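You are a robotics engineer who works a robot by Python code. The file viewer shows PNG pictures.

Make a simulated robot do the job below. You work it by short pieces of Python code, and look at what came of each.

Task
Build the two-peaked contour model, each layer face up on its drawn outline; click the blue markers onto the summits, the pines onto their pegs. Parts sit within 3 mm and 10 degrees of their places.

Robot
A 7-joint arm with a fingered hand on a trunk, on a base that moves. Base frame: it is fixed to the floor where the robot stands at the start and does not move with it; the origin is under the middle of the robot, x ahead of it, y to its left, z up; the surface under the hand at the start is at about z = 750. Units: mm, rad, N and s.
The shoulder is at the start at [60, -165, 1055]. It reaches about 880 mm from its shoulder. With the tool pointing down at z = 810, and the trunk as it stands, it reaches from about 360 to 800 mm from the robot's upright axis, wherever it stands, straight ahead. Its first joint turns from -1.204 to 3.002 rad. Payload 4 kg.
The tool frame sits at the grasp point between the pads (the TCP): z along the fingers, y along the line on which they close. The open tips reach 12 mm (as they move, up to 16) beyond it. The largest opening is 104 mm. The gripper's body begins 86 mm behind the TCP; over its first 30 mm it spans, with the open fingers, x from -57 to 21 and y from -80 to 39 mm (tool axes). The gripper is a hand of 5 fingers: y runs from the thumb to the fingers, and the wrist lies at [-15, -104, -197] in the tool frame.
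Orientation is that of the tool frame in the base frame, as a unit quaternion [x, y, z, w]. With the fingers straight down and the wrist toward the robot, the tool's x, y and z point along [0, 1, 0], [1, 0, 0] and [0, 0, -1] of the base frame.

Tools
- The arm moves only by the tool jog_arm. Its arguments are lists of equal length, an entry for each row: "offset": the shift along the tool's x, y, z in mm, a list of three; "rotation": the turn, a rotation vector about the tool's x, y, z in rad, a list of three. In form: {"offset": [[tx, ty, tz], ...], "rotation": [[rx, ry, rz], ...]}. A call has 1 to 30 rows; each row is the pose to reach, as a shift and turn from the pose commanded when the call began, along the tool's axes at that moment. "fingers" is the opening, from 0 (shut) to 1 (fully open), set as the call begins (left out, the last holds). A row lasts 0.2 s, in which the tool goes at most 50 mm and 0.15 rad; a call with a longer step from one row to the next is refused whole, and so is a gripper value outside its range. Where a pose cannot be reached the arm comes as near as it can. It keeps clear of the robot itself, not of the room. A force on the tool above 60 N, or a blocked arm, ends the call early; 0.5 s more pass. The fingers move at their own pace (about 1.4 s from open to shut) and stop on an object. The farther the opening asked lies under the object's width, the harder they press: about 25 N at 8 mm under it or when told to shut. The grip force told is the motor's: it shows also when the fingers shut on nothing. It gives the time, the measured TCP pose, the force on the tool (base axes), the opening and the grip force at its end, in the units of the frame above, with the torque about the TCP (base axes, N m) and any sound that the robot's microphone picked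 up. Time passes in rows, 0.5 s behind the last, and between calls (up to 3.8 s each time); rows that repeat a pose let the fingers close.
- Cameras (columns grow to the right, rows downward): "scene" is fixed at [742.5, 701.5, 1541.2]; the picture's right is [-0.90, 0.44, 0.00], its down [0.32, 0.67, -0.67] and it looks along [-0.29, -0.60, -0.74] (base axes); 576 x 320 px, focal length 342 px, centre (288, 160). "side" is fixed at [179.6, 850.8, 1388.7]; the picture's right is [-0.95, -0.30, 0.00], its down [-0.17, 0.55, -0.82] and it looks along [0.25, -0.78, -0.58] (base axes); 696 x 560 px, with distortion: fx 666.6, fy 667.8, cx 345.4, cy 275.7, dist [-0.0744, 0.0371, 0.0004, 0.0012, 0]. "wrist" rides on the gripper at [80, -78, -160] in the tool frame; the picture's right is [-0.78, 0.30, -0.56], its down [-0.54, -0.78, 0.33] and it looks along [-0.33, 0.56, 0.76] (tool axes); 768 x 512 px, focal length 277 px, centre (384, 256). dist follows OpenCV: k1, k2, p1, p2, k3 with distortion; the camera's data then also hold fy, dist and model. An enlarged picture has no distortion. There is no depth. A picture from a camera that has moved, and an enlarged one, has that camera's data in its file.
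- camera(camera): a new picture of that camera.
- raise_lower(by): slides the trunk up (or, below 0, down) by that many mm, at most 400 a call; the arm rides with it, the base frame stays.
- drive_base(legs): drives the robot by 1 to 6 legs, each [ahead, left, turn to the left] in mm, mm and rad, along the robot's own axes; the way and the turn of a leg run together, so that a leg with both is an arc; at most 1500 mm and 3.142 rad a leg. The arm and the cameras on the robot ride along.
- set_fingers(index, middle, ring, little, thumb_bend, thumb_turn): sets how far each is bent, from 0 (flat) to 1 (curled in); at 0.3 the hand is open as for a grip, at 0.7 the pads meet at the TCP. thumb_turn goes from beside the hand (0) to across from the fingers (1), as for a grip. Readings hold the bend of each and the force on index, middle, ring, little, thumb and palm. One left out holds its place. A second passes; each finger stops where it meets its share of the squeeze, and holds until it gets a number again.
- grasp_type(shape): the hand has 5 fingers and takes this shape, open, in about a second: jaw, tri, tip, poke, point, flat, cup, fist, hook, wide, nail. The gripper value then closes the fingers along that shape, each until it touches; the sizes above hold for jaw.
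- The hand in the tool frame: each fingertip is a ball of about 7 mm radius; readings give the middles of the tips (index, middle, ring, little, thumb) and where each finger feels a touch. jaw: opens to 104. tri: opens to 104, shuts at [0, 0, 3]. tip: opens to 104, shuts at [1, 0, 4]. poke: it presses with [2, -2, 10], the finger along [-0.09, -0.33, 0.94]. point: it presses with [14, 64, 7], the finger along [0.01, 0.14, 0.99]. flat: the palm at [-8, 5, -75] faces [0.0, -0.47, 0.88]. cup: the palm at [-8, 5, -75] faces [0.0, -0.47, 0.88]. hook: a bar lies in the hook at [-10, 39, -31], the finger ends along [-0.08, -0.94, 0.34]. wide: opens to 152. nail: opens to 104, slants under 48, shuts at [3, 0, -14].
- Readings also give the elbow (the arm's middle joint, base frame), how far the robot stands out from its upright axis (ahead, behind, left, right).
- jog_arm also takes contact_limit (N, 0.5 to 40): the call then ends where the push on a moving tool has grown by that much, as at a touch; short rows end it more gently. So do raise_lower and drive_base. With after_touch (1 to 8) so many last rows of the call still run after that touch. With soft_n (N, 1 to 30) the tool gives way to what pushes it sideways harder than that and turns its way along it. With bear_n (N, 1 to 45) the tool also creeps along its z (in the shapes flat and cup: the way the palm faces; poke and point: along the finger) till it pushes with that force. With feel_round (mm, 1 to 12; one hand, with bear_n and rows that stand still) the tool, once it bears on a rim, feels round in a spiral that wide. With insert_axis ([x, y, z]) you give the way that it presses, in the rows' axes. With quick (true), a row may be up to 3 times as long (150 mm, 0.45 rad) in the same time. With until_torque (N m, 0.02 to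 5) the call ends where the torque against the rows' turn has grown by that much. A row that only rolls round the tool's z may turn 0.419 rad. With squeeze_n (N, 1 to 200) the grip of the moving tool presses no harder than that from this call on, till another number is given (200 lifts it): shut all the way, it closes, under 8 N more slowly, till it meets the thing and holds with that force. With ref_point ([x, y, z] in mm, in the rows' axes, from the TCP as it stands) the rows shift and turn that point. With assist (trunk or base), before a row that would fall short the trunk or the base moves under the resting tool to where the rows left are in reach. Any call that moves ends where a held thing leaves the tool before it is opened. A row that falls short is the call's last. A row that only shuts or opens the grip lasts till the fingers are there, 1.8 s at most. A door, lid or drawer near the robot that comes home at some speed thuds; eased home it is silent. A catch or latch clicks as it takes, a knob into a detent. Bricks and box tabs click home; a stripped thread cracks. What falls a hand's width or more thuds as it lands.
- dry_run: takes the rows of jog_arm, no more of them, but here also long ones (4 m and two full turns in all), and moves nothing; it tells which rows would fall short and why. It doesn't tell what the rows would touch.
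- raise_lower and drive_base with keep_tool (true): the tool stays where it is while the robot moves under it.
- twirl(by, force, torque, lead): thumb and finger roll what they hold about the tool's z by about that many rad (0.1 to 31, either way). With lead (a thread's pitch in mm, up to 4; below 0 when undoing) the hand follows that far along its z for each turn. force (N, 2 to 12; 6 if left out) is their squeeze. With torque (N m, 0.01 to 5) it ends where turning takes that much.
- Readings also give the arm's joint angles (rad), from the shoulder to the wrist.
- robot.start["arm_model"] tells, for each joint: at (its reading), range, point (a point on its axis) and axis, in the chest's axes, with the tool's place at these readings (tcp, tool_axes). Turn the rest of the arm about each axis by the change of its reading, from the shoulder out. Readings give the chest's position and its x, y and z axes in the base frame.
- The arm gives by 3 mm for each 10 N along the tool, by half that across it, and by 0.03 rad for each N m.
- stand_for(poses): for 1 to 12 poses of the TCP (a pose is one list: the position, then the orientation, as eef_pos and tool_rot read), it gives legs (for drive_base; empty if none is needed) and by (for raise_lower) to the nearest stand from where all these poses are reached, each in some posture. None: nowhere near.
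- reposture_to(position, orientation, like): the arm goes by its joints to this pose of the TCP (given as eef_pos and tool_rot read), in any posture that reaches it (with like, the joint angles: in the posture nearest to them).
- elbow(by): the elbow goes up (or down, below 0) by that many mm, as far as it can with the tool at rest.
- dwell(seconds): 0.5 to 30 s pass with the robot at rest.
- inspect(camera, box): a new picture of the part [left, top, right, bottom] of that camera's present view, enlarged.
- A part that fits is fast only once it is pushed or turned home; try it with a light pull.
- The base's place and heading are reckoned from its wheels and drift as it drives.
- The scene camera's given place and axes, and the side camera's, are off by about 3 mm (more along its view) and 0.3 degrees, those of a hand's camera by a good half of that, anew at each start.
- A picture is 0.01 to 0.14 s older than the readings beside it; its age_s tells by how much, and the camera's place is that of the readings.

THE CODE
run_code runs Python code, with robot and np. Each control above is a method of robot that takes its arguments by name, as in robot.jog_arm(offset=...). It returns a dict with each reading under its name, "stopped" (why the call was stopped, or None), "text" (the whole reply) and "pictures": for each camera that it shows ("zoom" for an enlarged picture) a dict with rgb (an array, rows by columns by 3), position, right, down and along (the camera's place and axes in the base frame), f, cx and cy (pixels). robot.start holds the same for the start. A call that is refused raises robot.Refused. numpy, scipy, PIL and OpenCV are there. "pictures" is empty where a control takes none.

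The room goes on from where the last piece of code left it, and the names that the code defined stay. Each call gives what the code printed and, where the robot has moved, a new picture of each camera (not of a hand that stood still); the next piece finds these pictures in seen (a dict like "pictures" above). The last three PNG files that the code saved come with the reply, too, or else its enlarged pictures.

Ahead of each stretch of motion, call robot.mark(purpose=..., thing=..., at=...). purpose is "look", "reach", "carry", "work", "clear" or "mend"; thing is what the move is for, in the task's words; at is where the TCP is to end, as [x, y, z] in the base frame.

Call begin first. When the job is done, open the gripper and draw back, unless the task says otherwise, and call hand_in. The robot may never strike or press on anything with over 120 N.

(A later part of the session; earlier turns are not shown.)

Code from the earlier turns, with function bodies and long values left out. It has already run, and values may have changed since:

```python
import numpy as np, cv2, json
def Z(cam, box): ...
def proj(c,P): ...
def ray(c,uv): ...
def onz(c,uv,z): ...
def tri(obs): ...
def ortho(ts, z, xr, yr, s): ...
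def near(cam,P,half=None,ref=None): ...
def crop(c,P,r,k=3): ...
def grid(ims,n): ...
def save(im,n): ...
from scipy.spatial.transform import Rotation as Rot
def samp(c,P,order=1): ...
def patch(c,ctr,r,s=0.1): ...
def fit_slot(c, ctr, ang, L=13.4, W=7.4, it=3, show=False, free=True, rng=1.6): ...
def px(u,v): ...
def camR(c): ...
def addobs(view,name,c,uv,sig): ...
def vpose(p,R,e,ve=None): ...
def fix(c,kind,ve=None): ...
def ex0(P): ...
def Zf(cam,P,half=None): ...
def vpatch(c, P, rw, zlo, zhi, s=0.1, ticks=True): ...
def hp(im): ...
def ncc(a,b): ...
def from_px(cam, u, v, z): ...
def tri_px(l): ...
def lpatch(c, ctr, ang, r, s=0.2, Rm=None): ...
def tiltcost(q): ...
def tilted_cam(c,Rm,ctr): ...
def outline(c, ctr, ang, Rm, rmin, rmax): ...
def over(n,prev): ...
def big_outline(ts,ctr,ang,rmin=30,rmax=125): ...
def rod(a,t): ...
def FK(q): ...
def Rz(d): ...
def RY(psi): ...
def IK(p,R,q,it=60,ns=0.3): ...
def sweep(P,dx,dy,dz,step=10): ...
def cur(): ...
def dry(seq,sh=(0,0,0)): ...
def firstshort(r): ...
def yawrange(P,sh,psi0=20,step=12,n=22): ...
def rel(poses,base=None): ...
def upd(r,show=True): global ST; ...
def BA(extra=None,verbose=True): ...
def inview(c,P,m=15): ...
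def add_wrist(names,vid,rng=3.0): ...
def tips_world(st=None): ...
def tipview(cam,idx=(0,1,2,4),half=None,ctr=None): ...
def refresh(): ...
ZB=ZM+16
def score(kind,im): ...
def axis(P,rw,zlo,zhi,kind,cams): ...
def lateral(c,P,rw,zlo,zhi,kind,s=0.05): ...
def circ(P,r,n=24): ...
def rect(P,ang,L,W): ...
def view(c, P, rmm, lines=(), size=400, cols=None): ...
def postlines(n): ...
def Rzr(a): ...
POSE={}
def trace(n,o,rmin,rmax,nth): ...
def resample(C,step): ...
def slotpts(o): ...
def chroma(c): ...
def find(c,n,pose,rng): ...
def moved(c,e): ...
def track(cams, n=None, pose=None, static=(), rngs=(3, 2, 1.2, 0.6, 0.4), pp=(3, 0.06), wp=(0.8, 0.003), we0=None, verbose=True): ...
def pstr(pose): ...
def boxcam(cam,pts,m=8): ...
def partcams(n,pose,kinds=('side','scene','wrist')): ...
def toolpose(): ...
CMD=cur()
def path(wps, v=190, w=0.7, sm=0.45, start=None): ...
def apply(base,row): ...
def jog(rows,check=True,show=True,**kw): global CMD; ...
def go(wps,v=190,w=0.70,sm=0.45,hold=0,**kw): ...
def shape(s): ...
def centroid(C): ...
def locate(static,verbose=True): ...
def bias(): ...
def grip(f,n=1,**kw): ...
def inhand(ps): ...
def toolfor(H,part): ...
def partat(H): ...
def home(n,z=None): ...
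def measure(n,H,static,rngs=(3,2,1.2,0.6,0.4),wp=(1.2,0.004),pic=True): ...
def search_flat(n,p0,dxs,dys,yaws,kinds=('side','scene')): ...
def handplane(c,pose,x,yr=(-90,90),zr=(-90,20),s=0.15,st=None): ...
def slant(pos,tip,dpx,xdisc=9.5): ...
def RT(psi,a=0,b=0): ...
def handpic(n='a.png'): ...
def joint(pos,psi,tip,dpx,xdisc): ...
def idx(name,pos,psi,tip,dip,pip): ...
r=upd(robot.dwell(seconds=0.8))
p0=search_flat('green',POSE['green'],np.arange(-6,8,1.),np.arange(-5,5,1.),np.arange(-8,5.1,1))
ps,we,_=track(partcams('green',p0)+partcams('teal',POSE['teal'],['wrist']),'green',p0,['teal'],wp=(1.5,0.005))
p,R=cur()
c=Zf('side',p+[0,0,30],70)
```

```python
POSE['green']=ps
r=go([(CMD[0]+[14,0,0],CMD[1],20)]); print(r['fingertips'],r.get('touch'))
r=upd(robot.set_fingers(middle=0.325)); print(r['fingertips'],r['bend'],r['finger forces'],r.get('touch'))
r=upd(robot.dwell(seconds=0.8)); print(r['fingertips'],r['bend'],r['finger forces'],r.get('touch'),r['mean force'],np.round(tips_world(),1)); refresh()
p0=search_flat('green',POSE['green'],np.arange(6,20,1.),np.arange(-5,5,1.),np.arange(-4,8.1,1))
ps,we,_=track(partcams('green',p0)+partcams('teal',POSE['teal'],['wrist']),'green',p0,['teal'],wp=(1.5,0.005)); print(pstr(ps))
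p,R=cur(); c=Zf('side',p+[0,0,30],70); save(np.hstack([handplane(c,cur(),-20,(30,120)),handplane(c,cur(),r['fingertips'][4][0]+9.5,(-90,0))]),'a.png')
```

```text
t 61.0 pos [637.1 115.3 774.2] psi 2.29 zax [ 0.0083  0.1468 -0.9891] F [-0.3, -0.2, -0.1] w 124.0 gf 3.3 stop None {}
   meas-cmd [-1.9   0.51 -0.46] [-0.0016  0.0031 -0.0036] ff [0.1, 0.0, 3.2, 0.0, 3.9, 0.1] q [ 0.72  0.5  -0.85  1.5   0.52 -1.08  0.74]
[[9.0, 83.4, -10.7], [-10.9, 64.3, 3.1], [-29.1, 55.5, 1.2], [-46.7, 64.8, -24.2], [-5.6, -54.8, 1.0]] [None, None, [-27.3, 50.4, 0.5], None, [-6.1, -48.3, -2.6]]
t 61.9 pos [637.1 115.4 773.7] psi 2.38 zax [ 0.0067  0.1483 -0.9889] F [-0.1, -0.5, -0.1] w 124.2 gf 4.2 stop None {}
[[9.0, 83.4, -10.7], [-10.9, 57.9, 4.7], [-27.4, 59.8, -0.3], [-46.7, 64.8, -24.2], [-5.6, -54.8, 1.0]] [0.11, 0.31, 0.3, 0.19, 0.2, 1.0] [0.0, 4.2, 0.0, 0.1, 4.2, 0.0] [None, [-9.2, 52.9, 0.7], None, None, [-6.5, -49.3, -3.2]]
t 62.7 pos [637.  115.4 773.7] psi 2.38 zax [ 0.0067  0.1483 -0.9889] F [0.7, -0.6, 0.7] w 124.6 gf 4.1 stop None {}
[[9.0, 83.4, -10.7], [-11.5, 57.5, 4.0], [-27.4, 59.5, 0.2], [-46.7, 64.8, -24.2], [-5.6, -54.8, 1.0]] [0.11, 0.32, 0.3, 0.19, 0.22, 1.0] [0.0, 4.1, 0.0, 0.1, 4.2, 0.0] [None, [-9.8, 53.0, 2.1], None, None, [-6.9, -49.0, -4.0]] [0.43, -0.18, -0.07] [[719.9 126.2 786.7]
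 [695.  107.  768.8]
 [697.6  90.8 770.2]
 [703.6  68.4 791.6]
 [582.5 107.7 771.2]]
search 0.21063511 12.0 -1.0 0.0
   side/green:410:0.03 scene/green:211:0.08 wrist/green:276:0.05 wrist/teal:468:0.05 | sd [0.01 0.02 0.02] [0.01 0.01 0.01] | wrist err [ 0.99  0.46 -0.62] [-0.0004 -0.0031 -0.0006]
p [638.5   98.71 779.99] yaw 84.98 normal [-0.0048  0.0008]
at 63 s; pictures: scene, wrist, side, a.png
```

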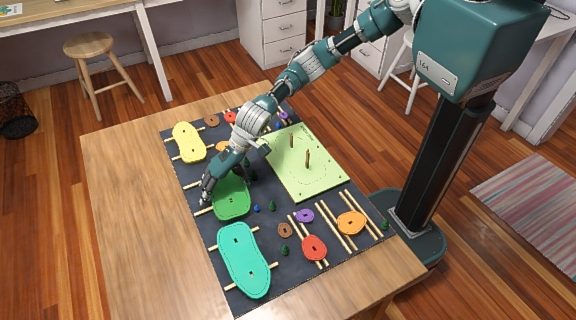

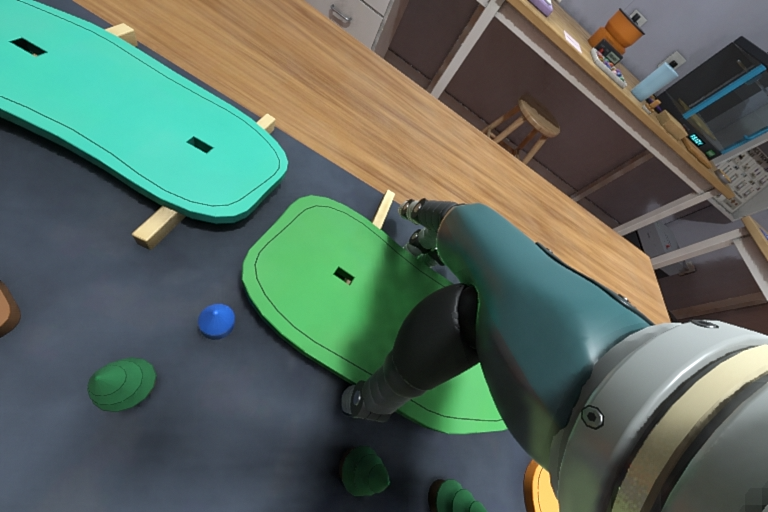

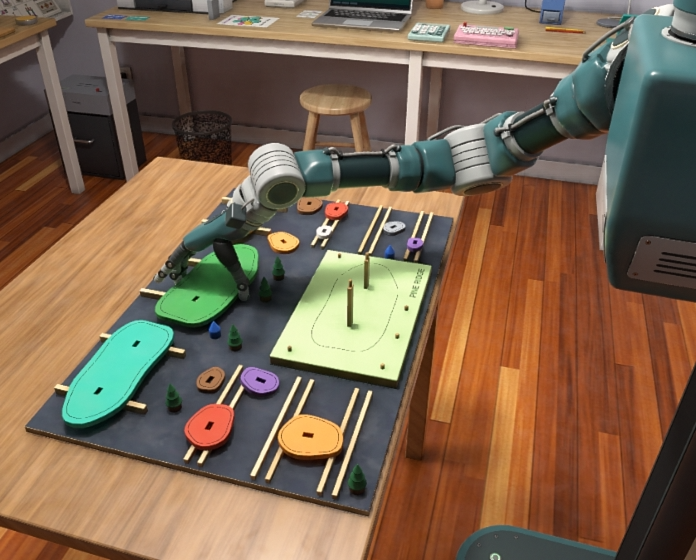

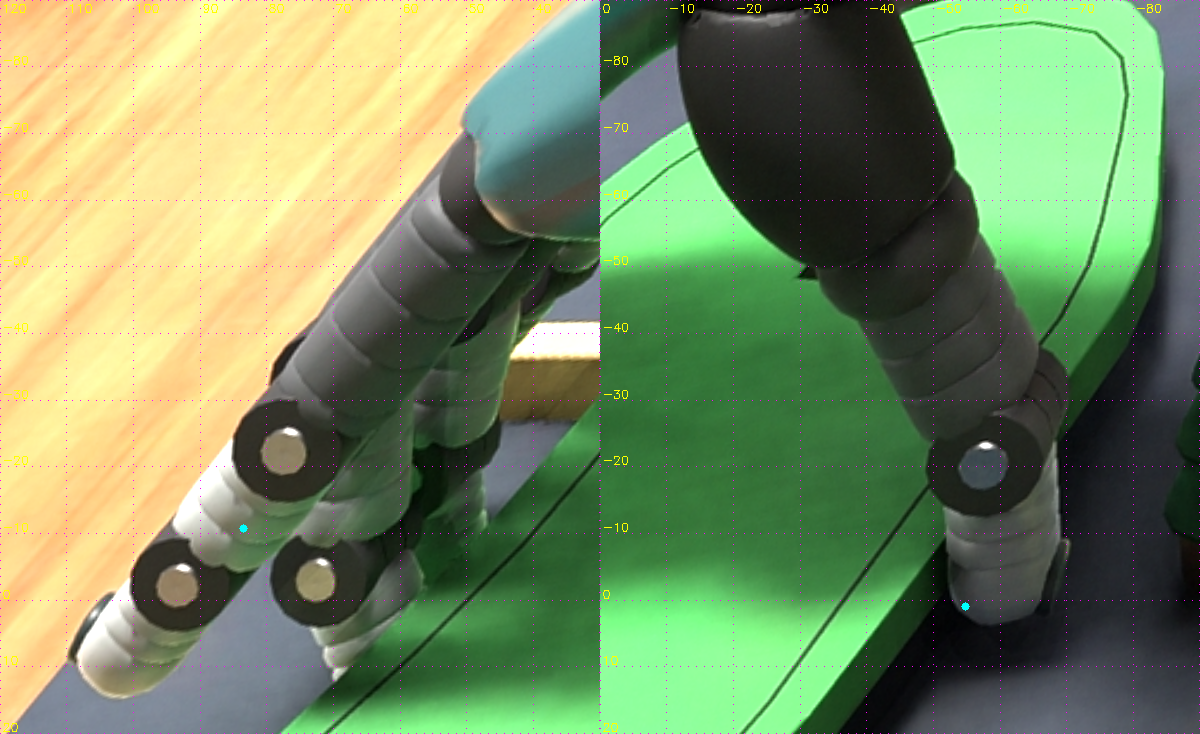

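```python
POSE['green']=ps
r=upd(robot.set_fingers(middle=0.335,ring=0.355)); print(r['fingertips'],r['bend'],r['finger forces'],r.get('touch'))
r=upd(robot.dwell(seconds=0.6)); print(r['fingertips'],r['bend'],r['finger forces'],r.get('touch'),r['mean force'],np.round(tips_world(),1)); refresh()
p0=search_flat('green',POSE['green'],np.arange(-7,5,1.),np.arange(-4,4,1.),np.arange(-4,4.1,1))
ps,we,_=track(partcams('green',p0)+partcams('teal',POSE['teal'],['wrist']),'green',p0,['teal'],wp=(1.5,0.005)); print(pstr(ps))
p,R=cur(); c=Zf('side',p+[0,0,30],70); save(np.hstack([handplane(c,cur(),-20,(30,120)),handplane(c,cur(),r['fingertips'][4][0]+9.5,(-90,0))]),'a.png')
```

```text
t 63.6 pos [637.  115.3 773.7] psi 2.38 zax [ 0.0067  0.1483 -0.9889] F [-0.7, 0.6, -0.1] w 128.1 gf 6.8 stop None {}
[[9.0, 83.4, -10.7], [-11.0, 52.9, 3.3], [-28.5, 51.5, -0.2], [-46.7, 64.8, -24.2], [-6.4, -59.0, 0.4]] [0.11, 0.35, 0.36, 0.19, 0.38, 1.0] [0.0, 4.7, 2.3, 0.1, 7.1, 0.0] [None, [-10.1, 49.0, 1.1], [-26.5, 46.9, -1.9], None, [-6.2, -53.1, -5.9]]
t 64.2 pos [637.  115.3 773.7] psi 2.38 zax [ 0.0067  0.1483 -0.9889] F [0.4, -0.8, -0.1] w 125.0 gf 3.6 stop None {}
[[9.0, 83.4, -10.7], [-11.3, 49.9, 3.5], [-28.5, 51.5, -0.2], [-46.7, 64.8, -24.2], [-6.7, -56.2, 0.8]] [0.11, 0.37, 0.37, 0.19, 0.38, 1.0] [0.0, 1.6, 2.0, 0.0, 3.6, 0.0] [None, [-10.5, 52.4, -11.1], [-28.0, 50.2, -12.8], None, [-5.8, -49.8, -7.3]] [-0.14, -0.15, 0.12] [[719.9 126.1 786.7]
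 [687.4 106.7 769.2]
 [689.7  89.3 770.4]
 [703.6  68.3 791.6]
 [581.1 106.5 771.2]]
search 0.13354883 0.0 3.0 -3.0
   side/green:366:0.03 scene/green:225:0.08 wrist/green:257:0.05 wrist/teal:471:0.05 | sd [0.01 0.02 0.02] [0.01 0.02 0.01] | wrist err [ 0.74  0.62 -0.72] [-0.0006 -0.0042 -0.0015]
p [636.95  98.45 785.79] yaw 84.49 normal [-0.1293 -0.0436]
at 64 s; pictures: scene, wrist, side, a.png
```

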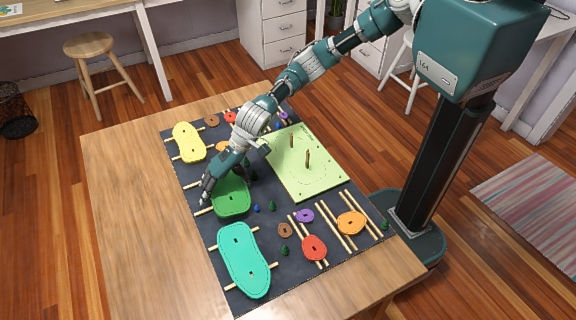

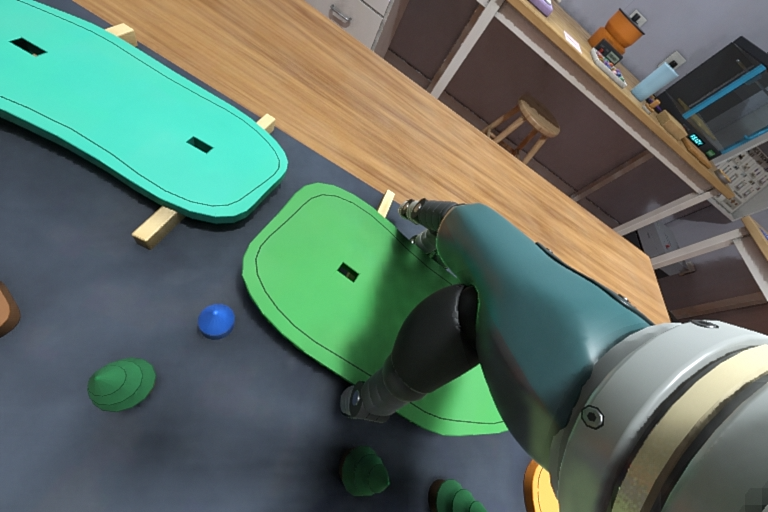

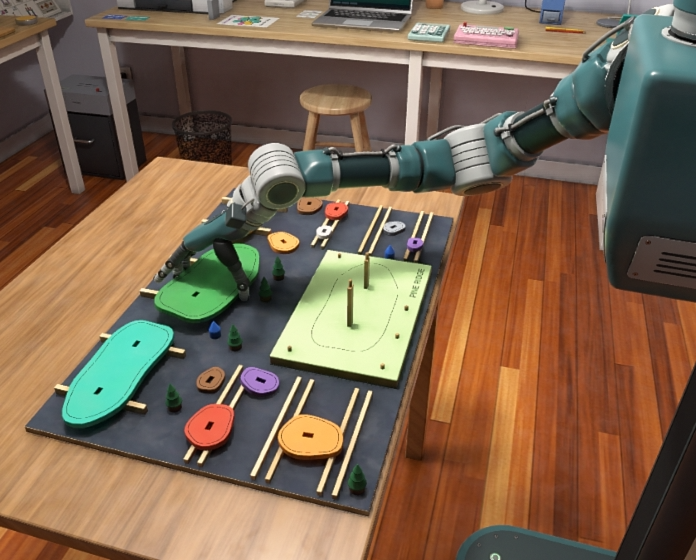

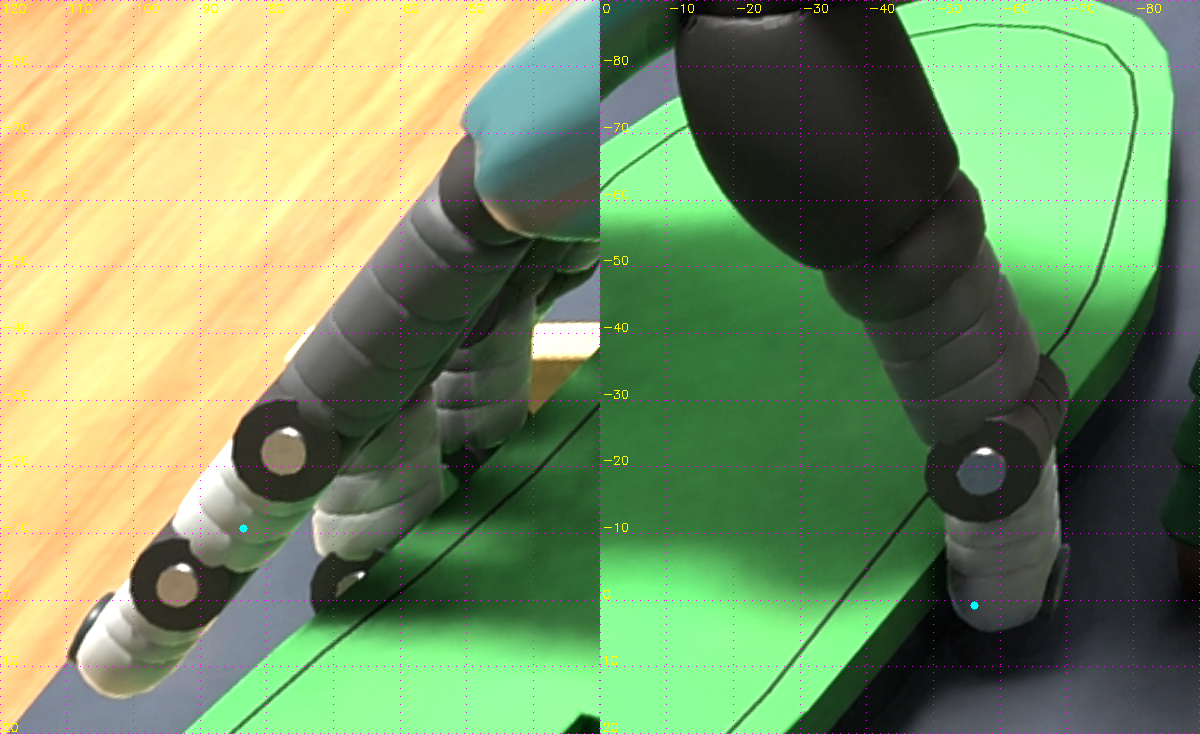

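```python
robot.mark(purpose='carry',thing='green layer onto its outline on the board',at=[402.0,98.0,795.0])
H=inhand(ps)
tp,tR=toolfor(H,(np.array([640,98.5,795.]),Rz(86)))
r=go([(tp,tR,14)],w=0.15,hold=1); print(r['fingertips'],r.get('touch'),r.get('mean force'))
if not r['stopped']:
    ps1=measure('green',H,['teal'],pic=False,rngs=(4,3,2,1.2,0.6,0.4))
    r=upd(robot.dwell(seconds=1.5)); print(r['fingertips'],r['finger forces'],r.get('touch'),r['mean force'])
    ps2=measure('green',inhand(ps1),['teal'])
```

```text
t 66.1 pos [639.5 114.8 782.3] psi 4.0 zax [-0.1147  0.1022 -0.9881] F [-0.1, -0.1, -1.2] w 123.2 gf 4.0 stop None {}
   meas-cmd [-0.57  0.45 -0.7 ] [ 0.0004 -0.0058 -0.0017] ff [0.1, 2.9, 1.0, 0.0, 4.0, 0.0] q [ 0.81  0.46 -0.87  1.41  0.63 -1.2   0.65]
[[9.0, 83.4, -10.7], [-11.5, 52.1, 3.7], [-26.2, 55.4, -1.2], [-46.7, 64.8, -24.2], [-6.3, -54.1, 1.1]] [None, [-10.0, 54.3, -10.0], [-27.0, 50.6, -9.4], None, [-6.1, -47.8, -2.8]] None
   side/green:435:0.03 scene/green:206:0.08 wrist/green:281:0.06 wrist/teal:469:0.06 | sd [0.01 0.02 0.01] [0.01 0.01 0.01] | wrist err [-1.16  0.5  -0.16] [-0.0019 -0.001  -0.0001]
green p [642.96  98.63 792.19] yaw 85.16 normal [-0.0152 -0.1115] | off xy (low) [240.59  17.9 ] rot deg [ 6.44 -0.49 -6.89] | vs predicted [ 2.96  0.13 -2.81]
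t 67.6 pos [639.6 114.7 782.3] psi 3.92 zax [-0.1146  0.1022 -0.9881] F [0.8, -0.1, -0.3] w 123.2 gf 4.6 stop None {}
[[9.0, 83.4, -10.7], [-11.5, 52.1, 3.7], [-26.2, 55.4, -1.2], [-46.7, 64.8, -24.2], [-6.3, -54.1, 1.1]] [0.0, 2.9, 1.0, 0.0, 3.9, 0.0] [None, [-10.3, 54.1, -10.8], [-27.1, 50.1, -9.2], None, [-6.3, -48.6, -3.2]] [0.04, 0.16, -1.24]
   side/green:456:0.03 scene/green:234:0.07 wrist/green:289:0.06 wrist/teal:475:0.06 | sd [0.01 0.02 0.01] [0.01 0.01 0.01] | wrist err [-1.16  0.45 -0.05] [-0.0018 -0.001  -0.0005]
green p [642.96  98.46 792.19] yaw 85.11 normal [-0.0158 -0.1128] | off xy (low) [240.6   17.75] rot deg [ 6.52 -0.51 -6.95] | vs predicted [ 0.   -0.16 -0.  ]
at 68 s; pictures: scene, wrist, side, a.png
```

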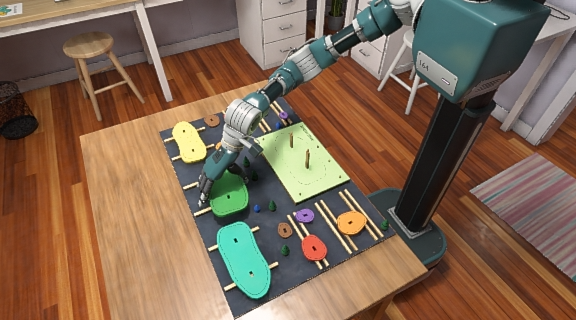

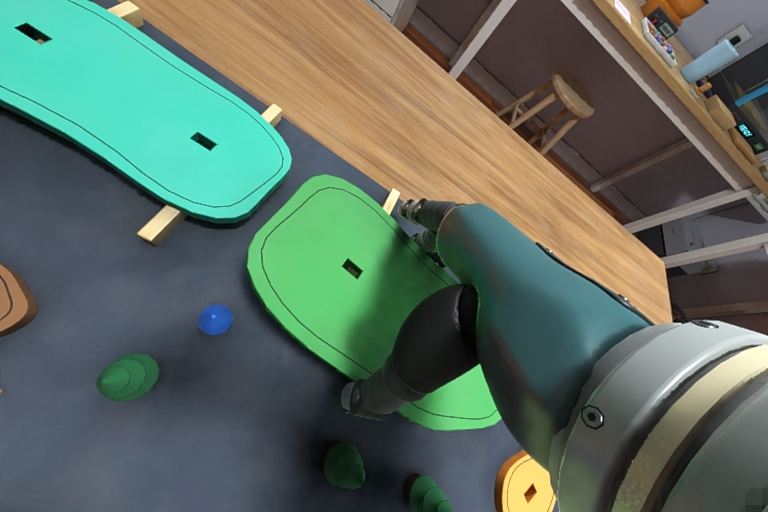

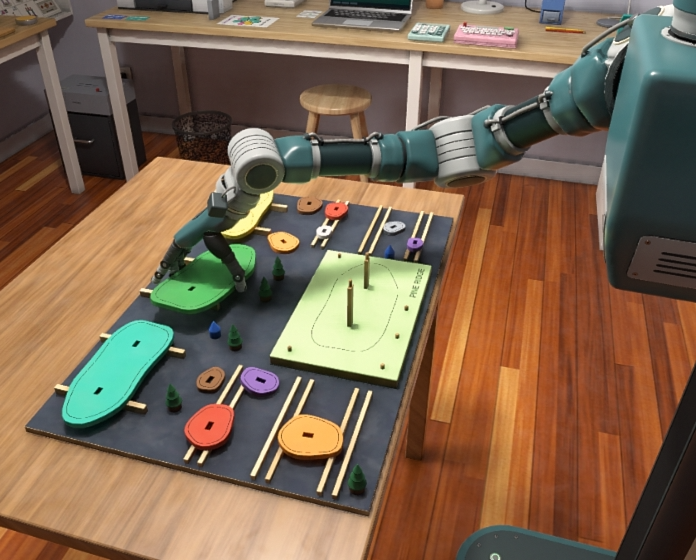

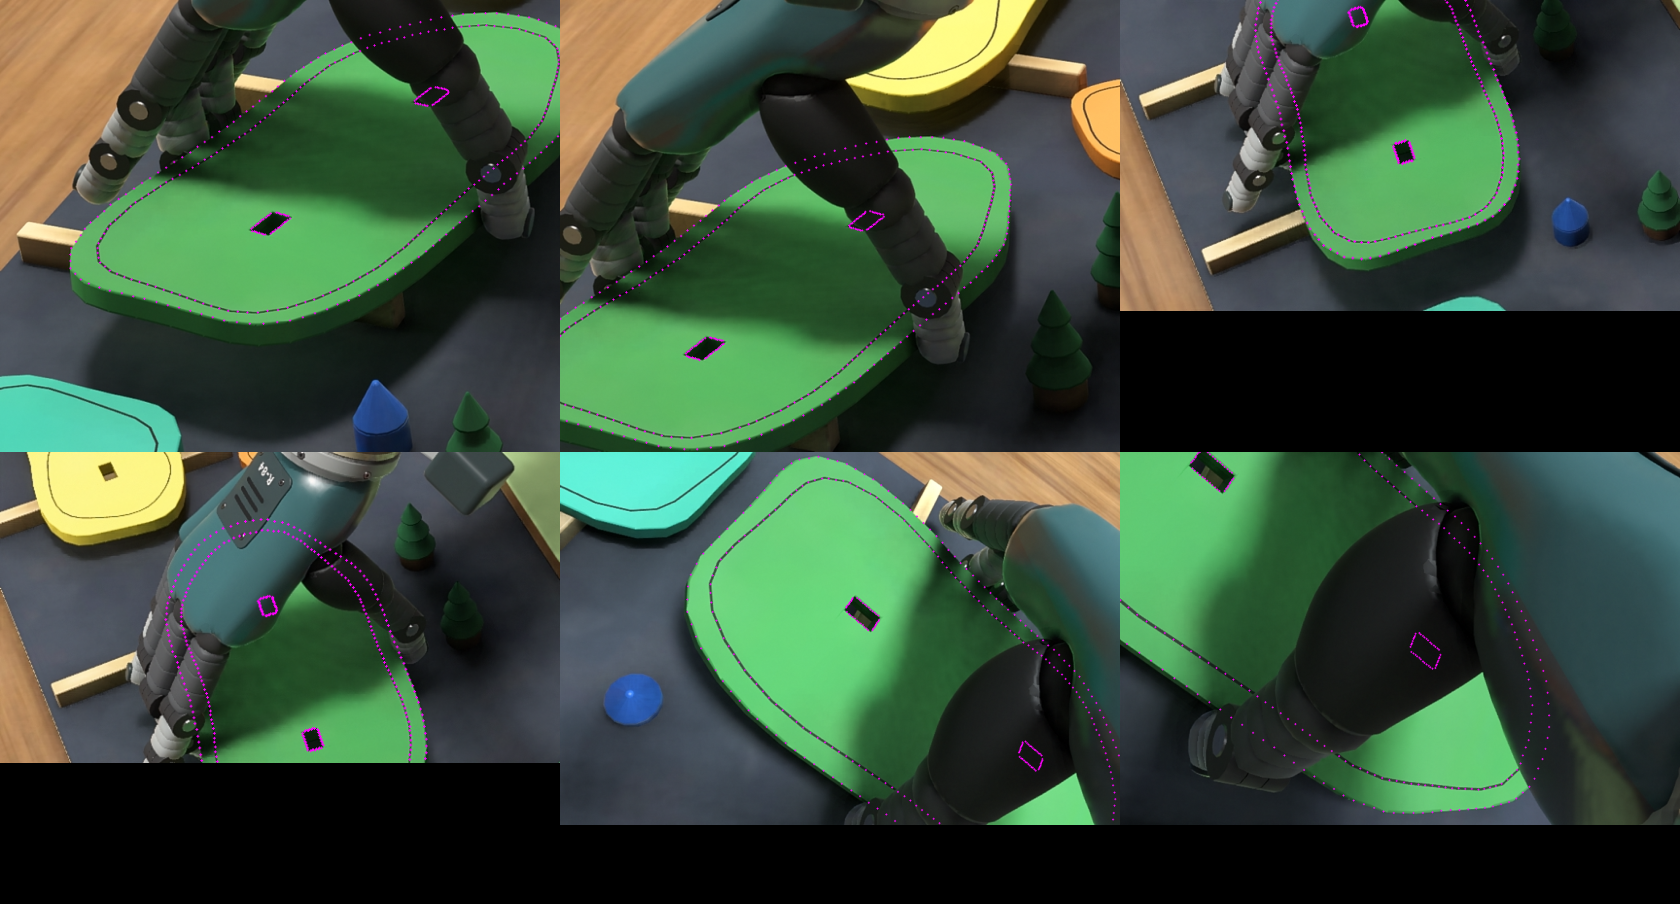

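```python
H=inhand(ps2); hp_=home('green',ZB+80+8+6)
w1=toolfor(H,(np.array([641,97,830.]),Rz(87.5)))
w2=toolfor(H,(np.array([585,94,884.]),Rz(89)))
w3=toolfor(H,(hp_[0]+[0,0,14],hp_[1])); w4=toolfor(H,hp_)
r=go([(*w1,50),(*w2,90),(*w3,110),(*w4,35)],w=0.2,sm=0.8,hold=0); print(r['fingertips'],r.get('touch'))
if not r['stopped']: ps=measure('green',H,['puL','brS','orL','redL'],rngs=(4,3,2,1.2,0.6,0.4))
```

```text
t 72.4 pos [396.2  94.6 858.2] psi 10.31 zax [-0.139  -0.0296 -0.9899] F [-0.1, -0.7, -0.5] w 123.1 gf 3.2 stop None {}
   meas-cmd [-1.47 -1.28 -0.81] [-0.0026  0.005   0.0014] ff [0.1, 2.7, 1.1, 0.0, 3.8, 0.0] q [ 0.6   0.84 -0.87  2.38  0.62 -1.63  0.96]
[[9.0, 83.4, -10.7], [-11.5, 52.1, 3.7], [-26.2, 55.4, -1.2], [-46.7, 64.8, -24.2], [-6.3, -54.1, 1.1]] [None, [-11.3, 54.2, -10.4], [-26.7, 51.1, -8.7], None, [-6.2, -48.1, -3.4]]
   side/green:392:0.04 scene/green:292:0.11 wrist/green:261:0.06 wrist/puL:343:0.15 wrist/brS:253:0.08 wrist/redL:248:0.11 wrist/orL:253:0.05 | sd [0.01 0.02 0.02] [0.01 0.02 0.01] | wrist err [-0.12  1.2  -0.34] [0.0006 0.0013 0.0003]
green p [401.91  81.81 870.26] yaw 92.01 normal [ 0.0094 -0.019 ] | off xy (low) [-0.65  0.35] rot deg [ 1.09  0.54 -0.02] | vs predicted [-0.57  0.2   0.37]
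at 72 s; pictures: scene, wrist, side, a.png
```

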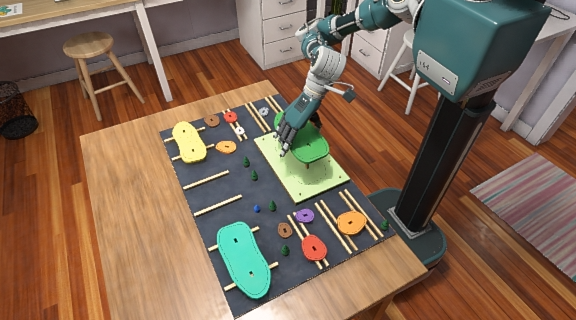

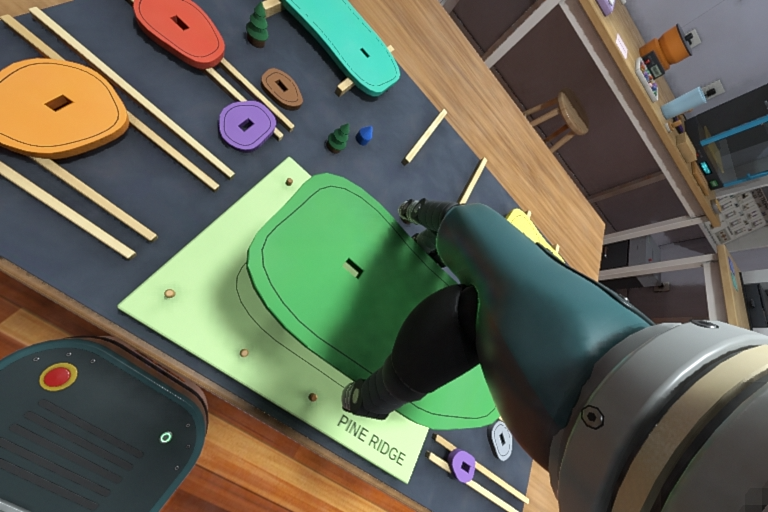

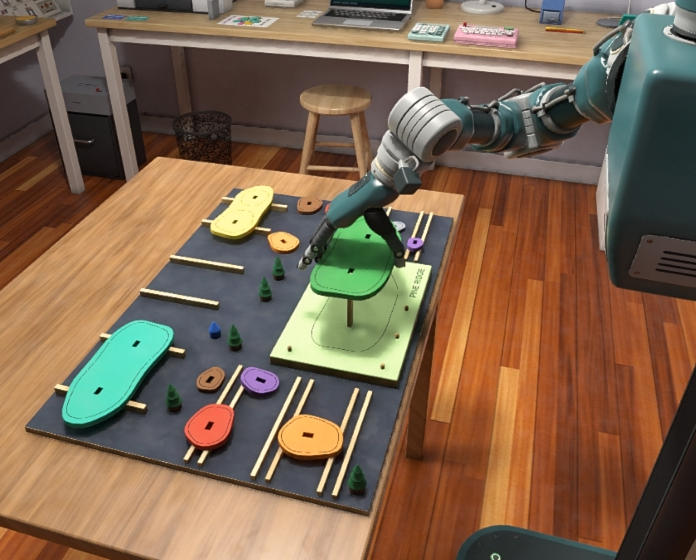

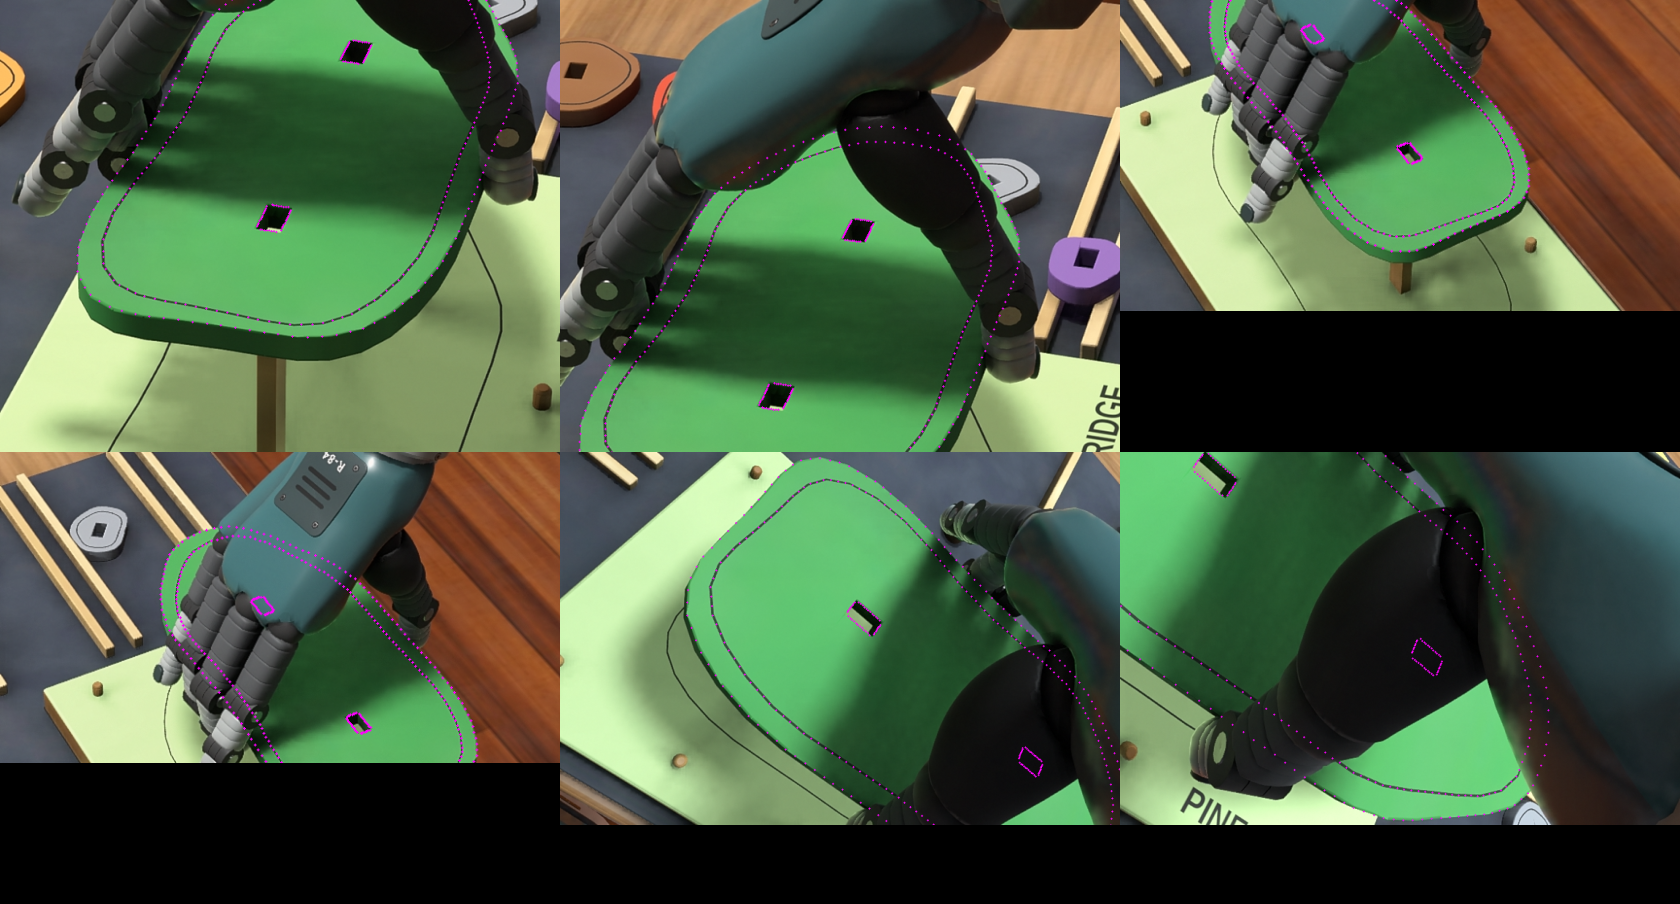

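```python
def lower(n,ps,ztop,v=14,lim=3,pre=0.0,gain=1.0,**kw):
    # take the held part from its measured pose to its post's line, top face at ztop
    H=inhand(ps); hp_=home(n,ztop); t=toolfor(H,hp_)
    z0=ps[0][2]; wps=[]
    if pre>0: wps.append((*toolfor(H,home(n,z0-pre)),max(4,v*0.5)))
    wps.append((*t,v))
    r=go(wps,w=0.1,sm=0.3,contact_limit=lim,**kw); print('   ',r.get('touch'))
    return H
H=lower('green',ps,855.2,pre=3.5)
ps=measure('green',H,['puL','brS','orL','redL'],rngs=(2,1.2,0.6,0.4))
```

```text
t 74.5 pos [396.7  95.7 843.5] psi 9.98 zax [-0.1217 -0.049  -0.9914] F [0.1, -0.1, -0.6] w 123.1 gf 4.0 stop None {}
   meas-cmd [-1.64  0.23 -0.15] [-0.0036 -0.0031 -0.0018] ff [0.0, 2.4, 1.3, 0.0, 3.7, 0.1] q [ 0.57  0.83 -0.91  2.37  0.55 -1.61  0.96]
    [None, [-10.4, 54.4, -10.7], [-26.8, 50.2, -8.6], None, [-6.1, -47.6, -3.0]]
   side/green:384:0.04 scene/green:300:0.08 wrist/green:263:0.05 wrist/puL:381:0.13 wrist/brS:243:0.08 wrist/redL:195:0.12 wrist/orL:226:0.04 | sd [0.01 0.02 0.02] [0.01 0.02 0.01] | wrist err [-0.38  0.15  0.02] [-0.0002 -0.0006 -0.    ]
green p [403.59  81.79 855.47] yaw 91.96 normal [-0.0093 -0.0602] | off xy (low) [1.18 0.66] rot deg [ 3.45 -0.53 -0.1 ] | vs predicted [1.11 0.18 0.27]
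at 75 s; pictures: scene, wrist, side, a.png
```

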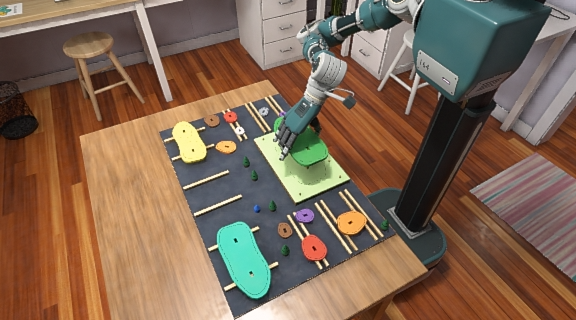

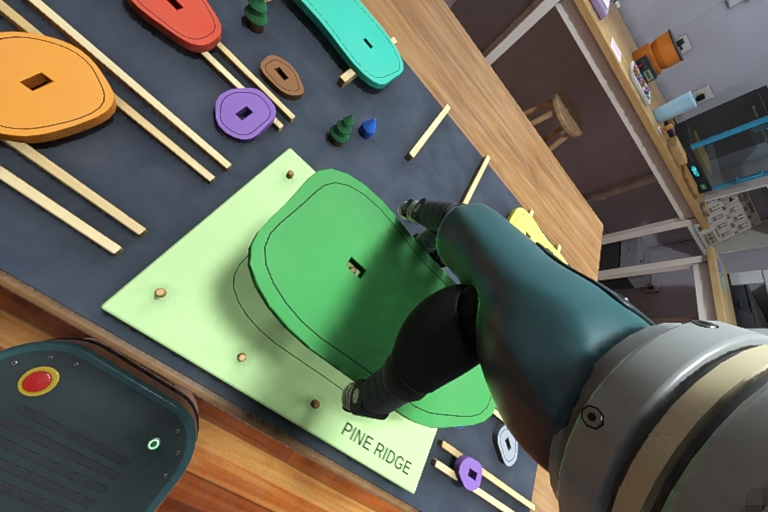

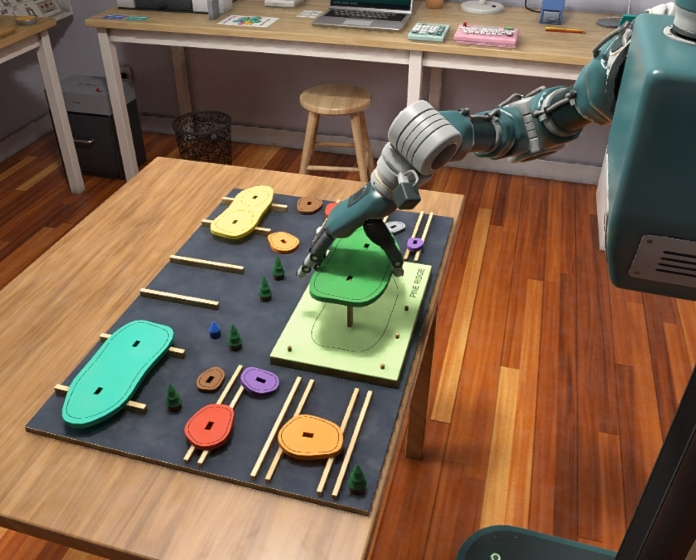

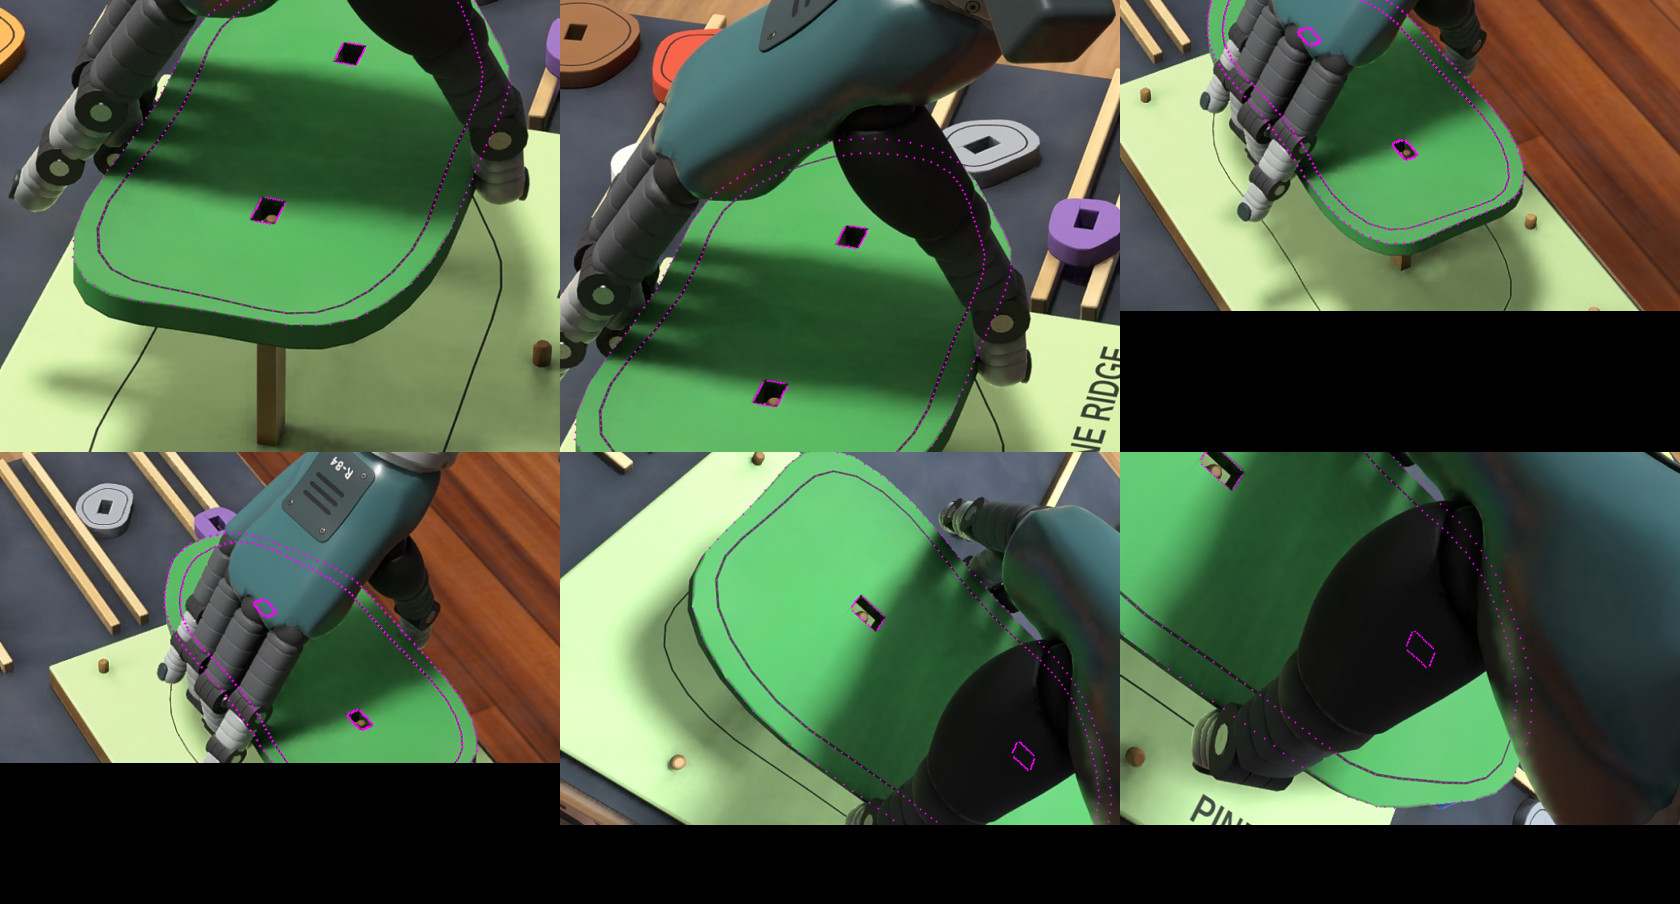

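```python
def nudge(d,dR=None,about=None,v=8,lim=3,**kw):
    p,R=CMD; d=np.array(d,float)
    if dR is not None:
        Q=Rot.from_rotvec(np.radians(dR)).as_matrix(); p=about+Q@(p-about); R=Q@R
    r=go([(p+d,R,v)],w=0.1,sm=0.3,contact_limit=lim,**kw); print('   ',r.get('touch')); return r
H=inhand(ps)
nudge([-1.0,-0.4,-1.5])
ps=measure('green',H,['puL','brS','orL','redL'],rngs=(2,1.2,0.6,0.4),pic=False)
```

```text
t 75.5 pos [396.4  94.5 841.9] psi 9.98 zax [-0.1217 -0.049  -0.9914] F [-0.6, -0.5, -0.1] w 123.1 gf 4.0 stop None {}
   meas-cmd [-0.94 -0.57 -0.25] [-0.0036 -0.0031 -0.0018] ff [0.0, 2.4, 1.3, 0.1, 3.6, 0.0] q [ 0.56  0.84 -0.91  2.37  0.55 -1.6   0.96]
    [None, [-10.7, 54.2, -11.2], [-27.0, 51.1, -8.8], None, [-7.0, -48.2, -2.8]]
   side/green:387:0.04 scene/green:309:0.09 wrist/green:271:0.05 wrist/puL:329:0.16 wrist/brS:257:0.08 wrist/redL:83:0.14 wrist/orL:198:0.05 | sd [0.01 0.02 0.02] [0.01 0.02 0.01] | wrist err [-0.49  1.62 -0.19] [ 0.0012 -0.0005  0.0008]
green p [402.31  80.88 853.9 ] yaw 91.95 normal [-0.0101 -0.0555] | off xy (low) [-0.09 -0.29] rot deg [ 3.18 -0.58 -0.11] | vs predicted [-0.28 -0.51 -0.06]
at 75 s; pictures: scene, wrist, side, 722_zoom.png, 723_zoom.png, 724_zoom.png
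```

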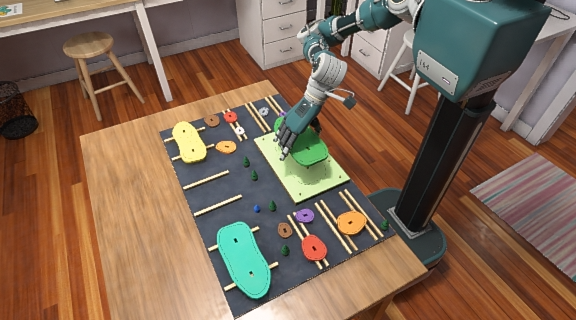

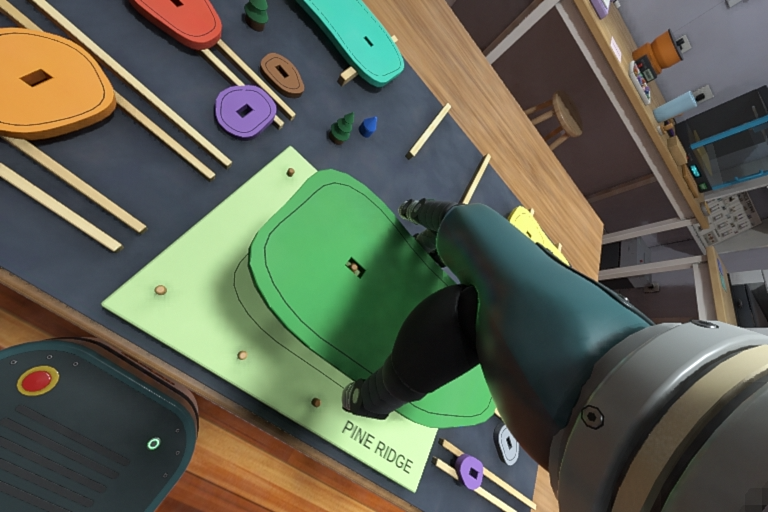

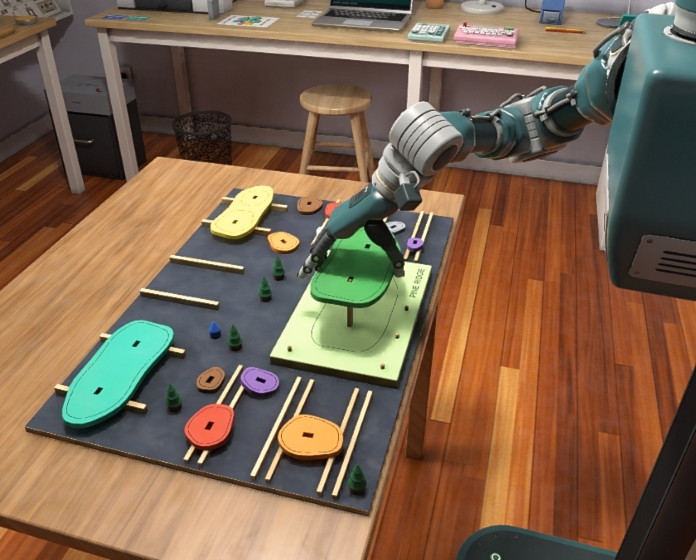

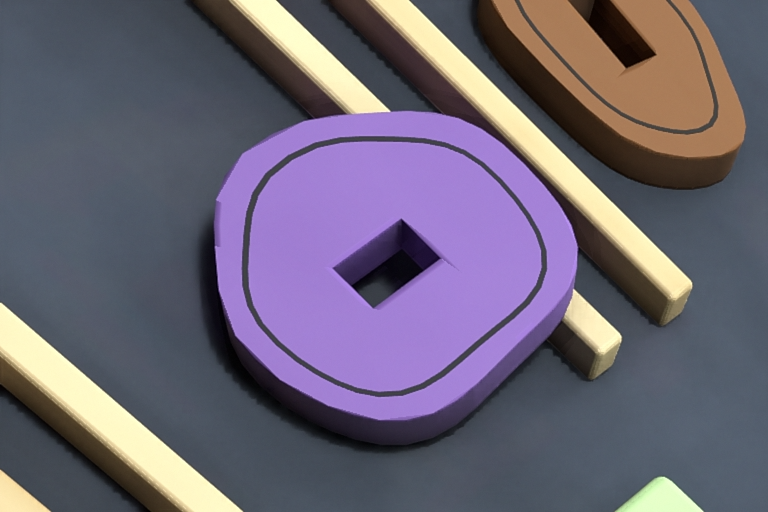

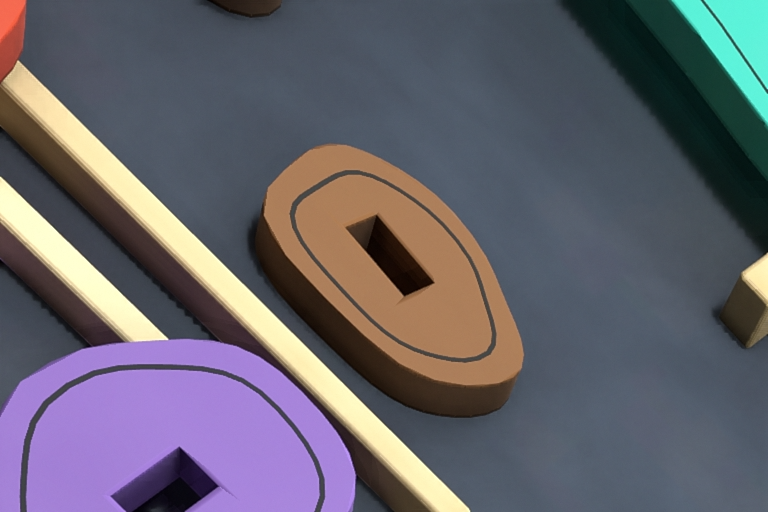

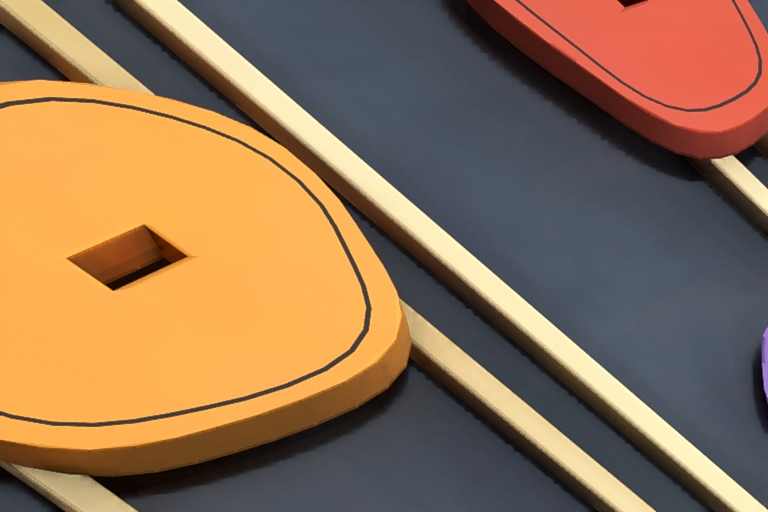

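```python
H=lower('green',ps,854.0,v=6)
ps=measure('green',H,['puL','brS','orL'],rngs=(2,1.2,0.6,0.4),pic=True)
```

```text
t 76.9 pos [397.2  95.  840.5] psi 9.87 zax [-0.1373 -0.0957 -0.9859] F [-1.1, 0.2, -1.2] w 123.1 gf 3.7 stop None {}
   meas-cmd [-0.17 -0.12 -1.03] [0.0052 0.0028 0.0005] ff [0.0, 2.5, 1.3, 0.0, 3.6, 0.1] q [ 0.59  0.8  -0.93  2.35  0.54 -1.67  0.95]
    [None, [-10.1, 54.7, -10.9], [-27.3, 51.4, -9.0], None, [-6.2, -47.8, -2.8]]
   side/green:348:0.04 scene/green:265:0.08 wrist/green:266:0.05 wrist/puL:370:0.15 wrist/brS:266:0.09 wrist/orL:176:0.05 | sd [0.01 0.02 0.02] [0.01 0.02 0.01] | wrist err [1.15 1.72 0.47] [ 0.0006  0.0003 -0.0016]
green p [402.88  81.54 853.7 ] yaw 92.05 normal [ 0.004 -0.005] | off xy (low) [ 0.37 -0.03] rot deg [0.29 0.23 0.01] | vs predicted [ 0.4  -0.07 -0.3 ]
at 77 s; pictures: scene, wrist, side, a.png
```

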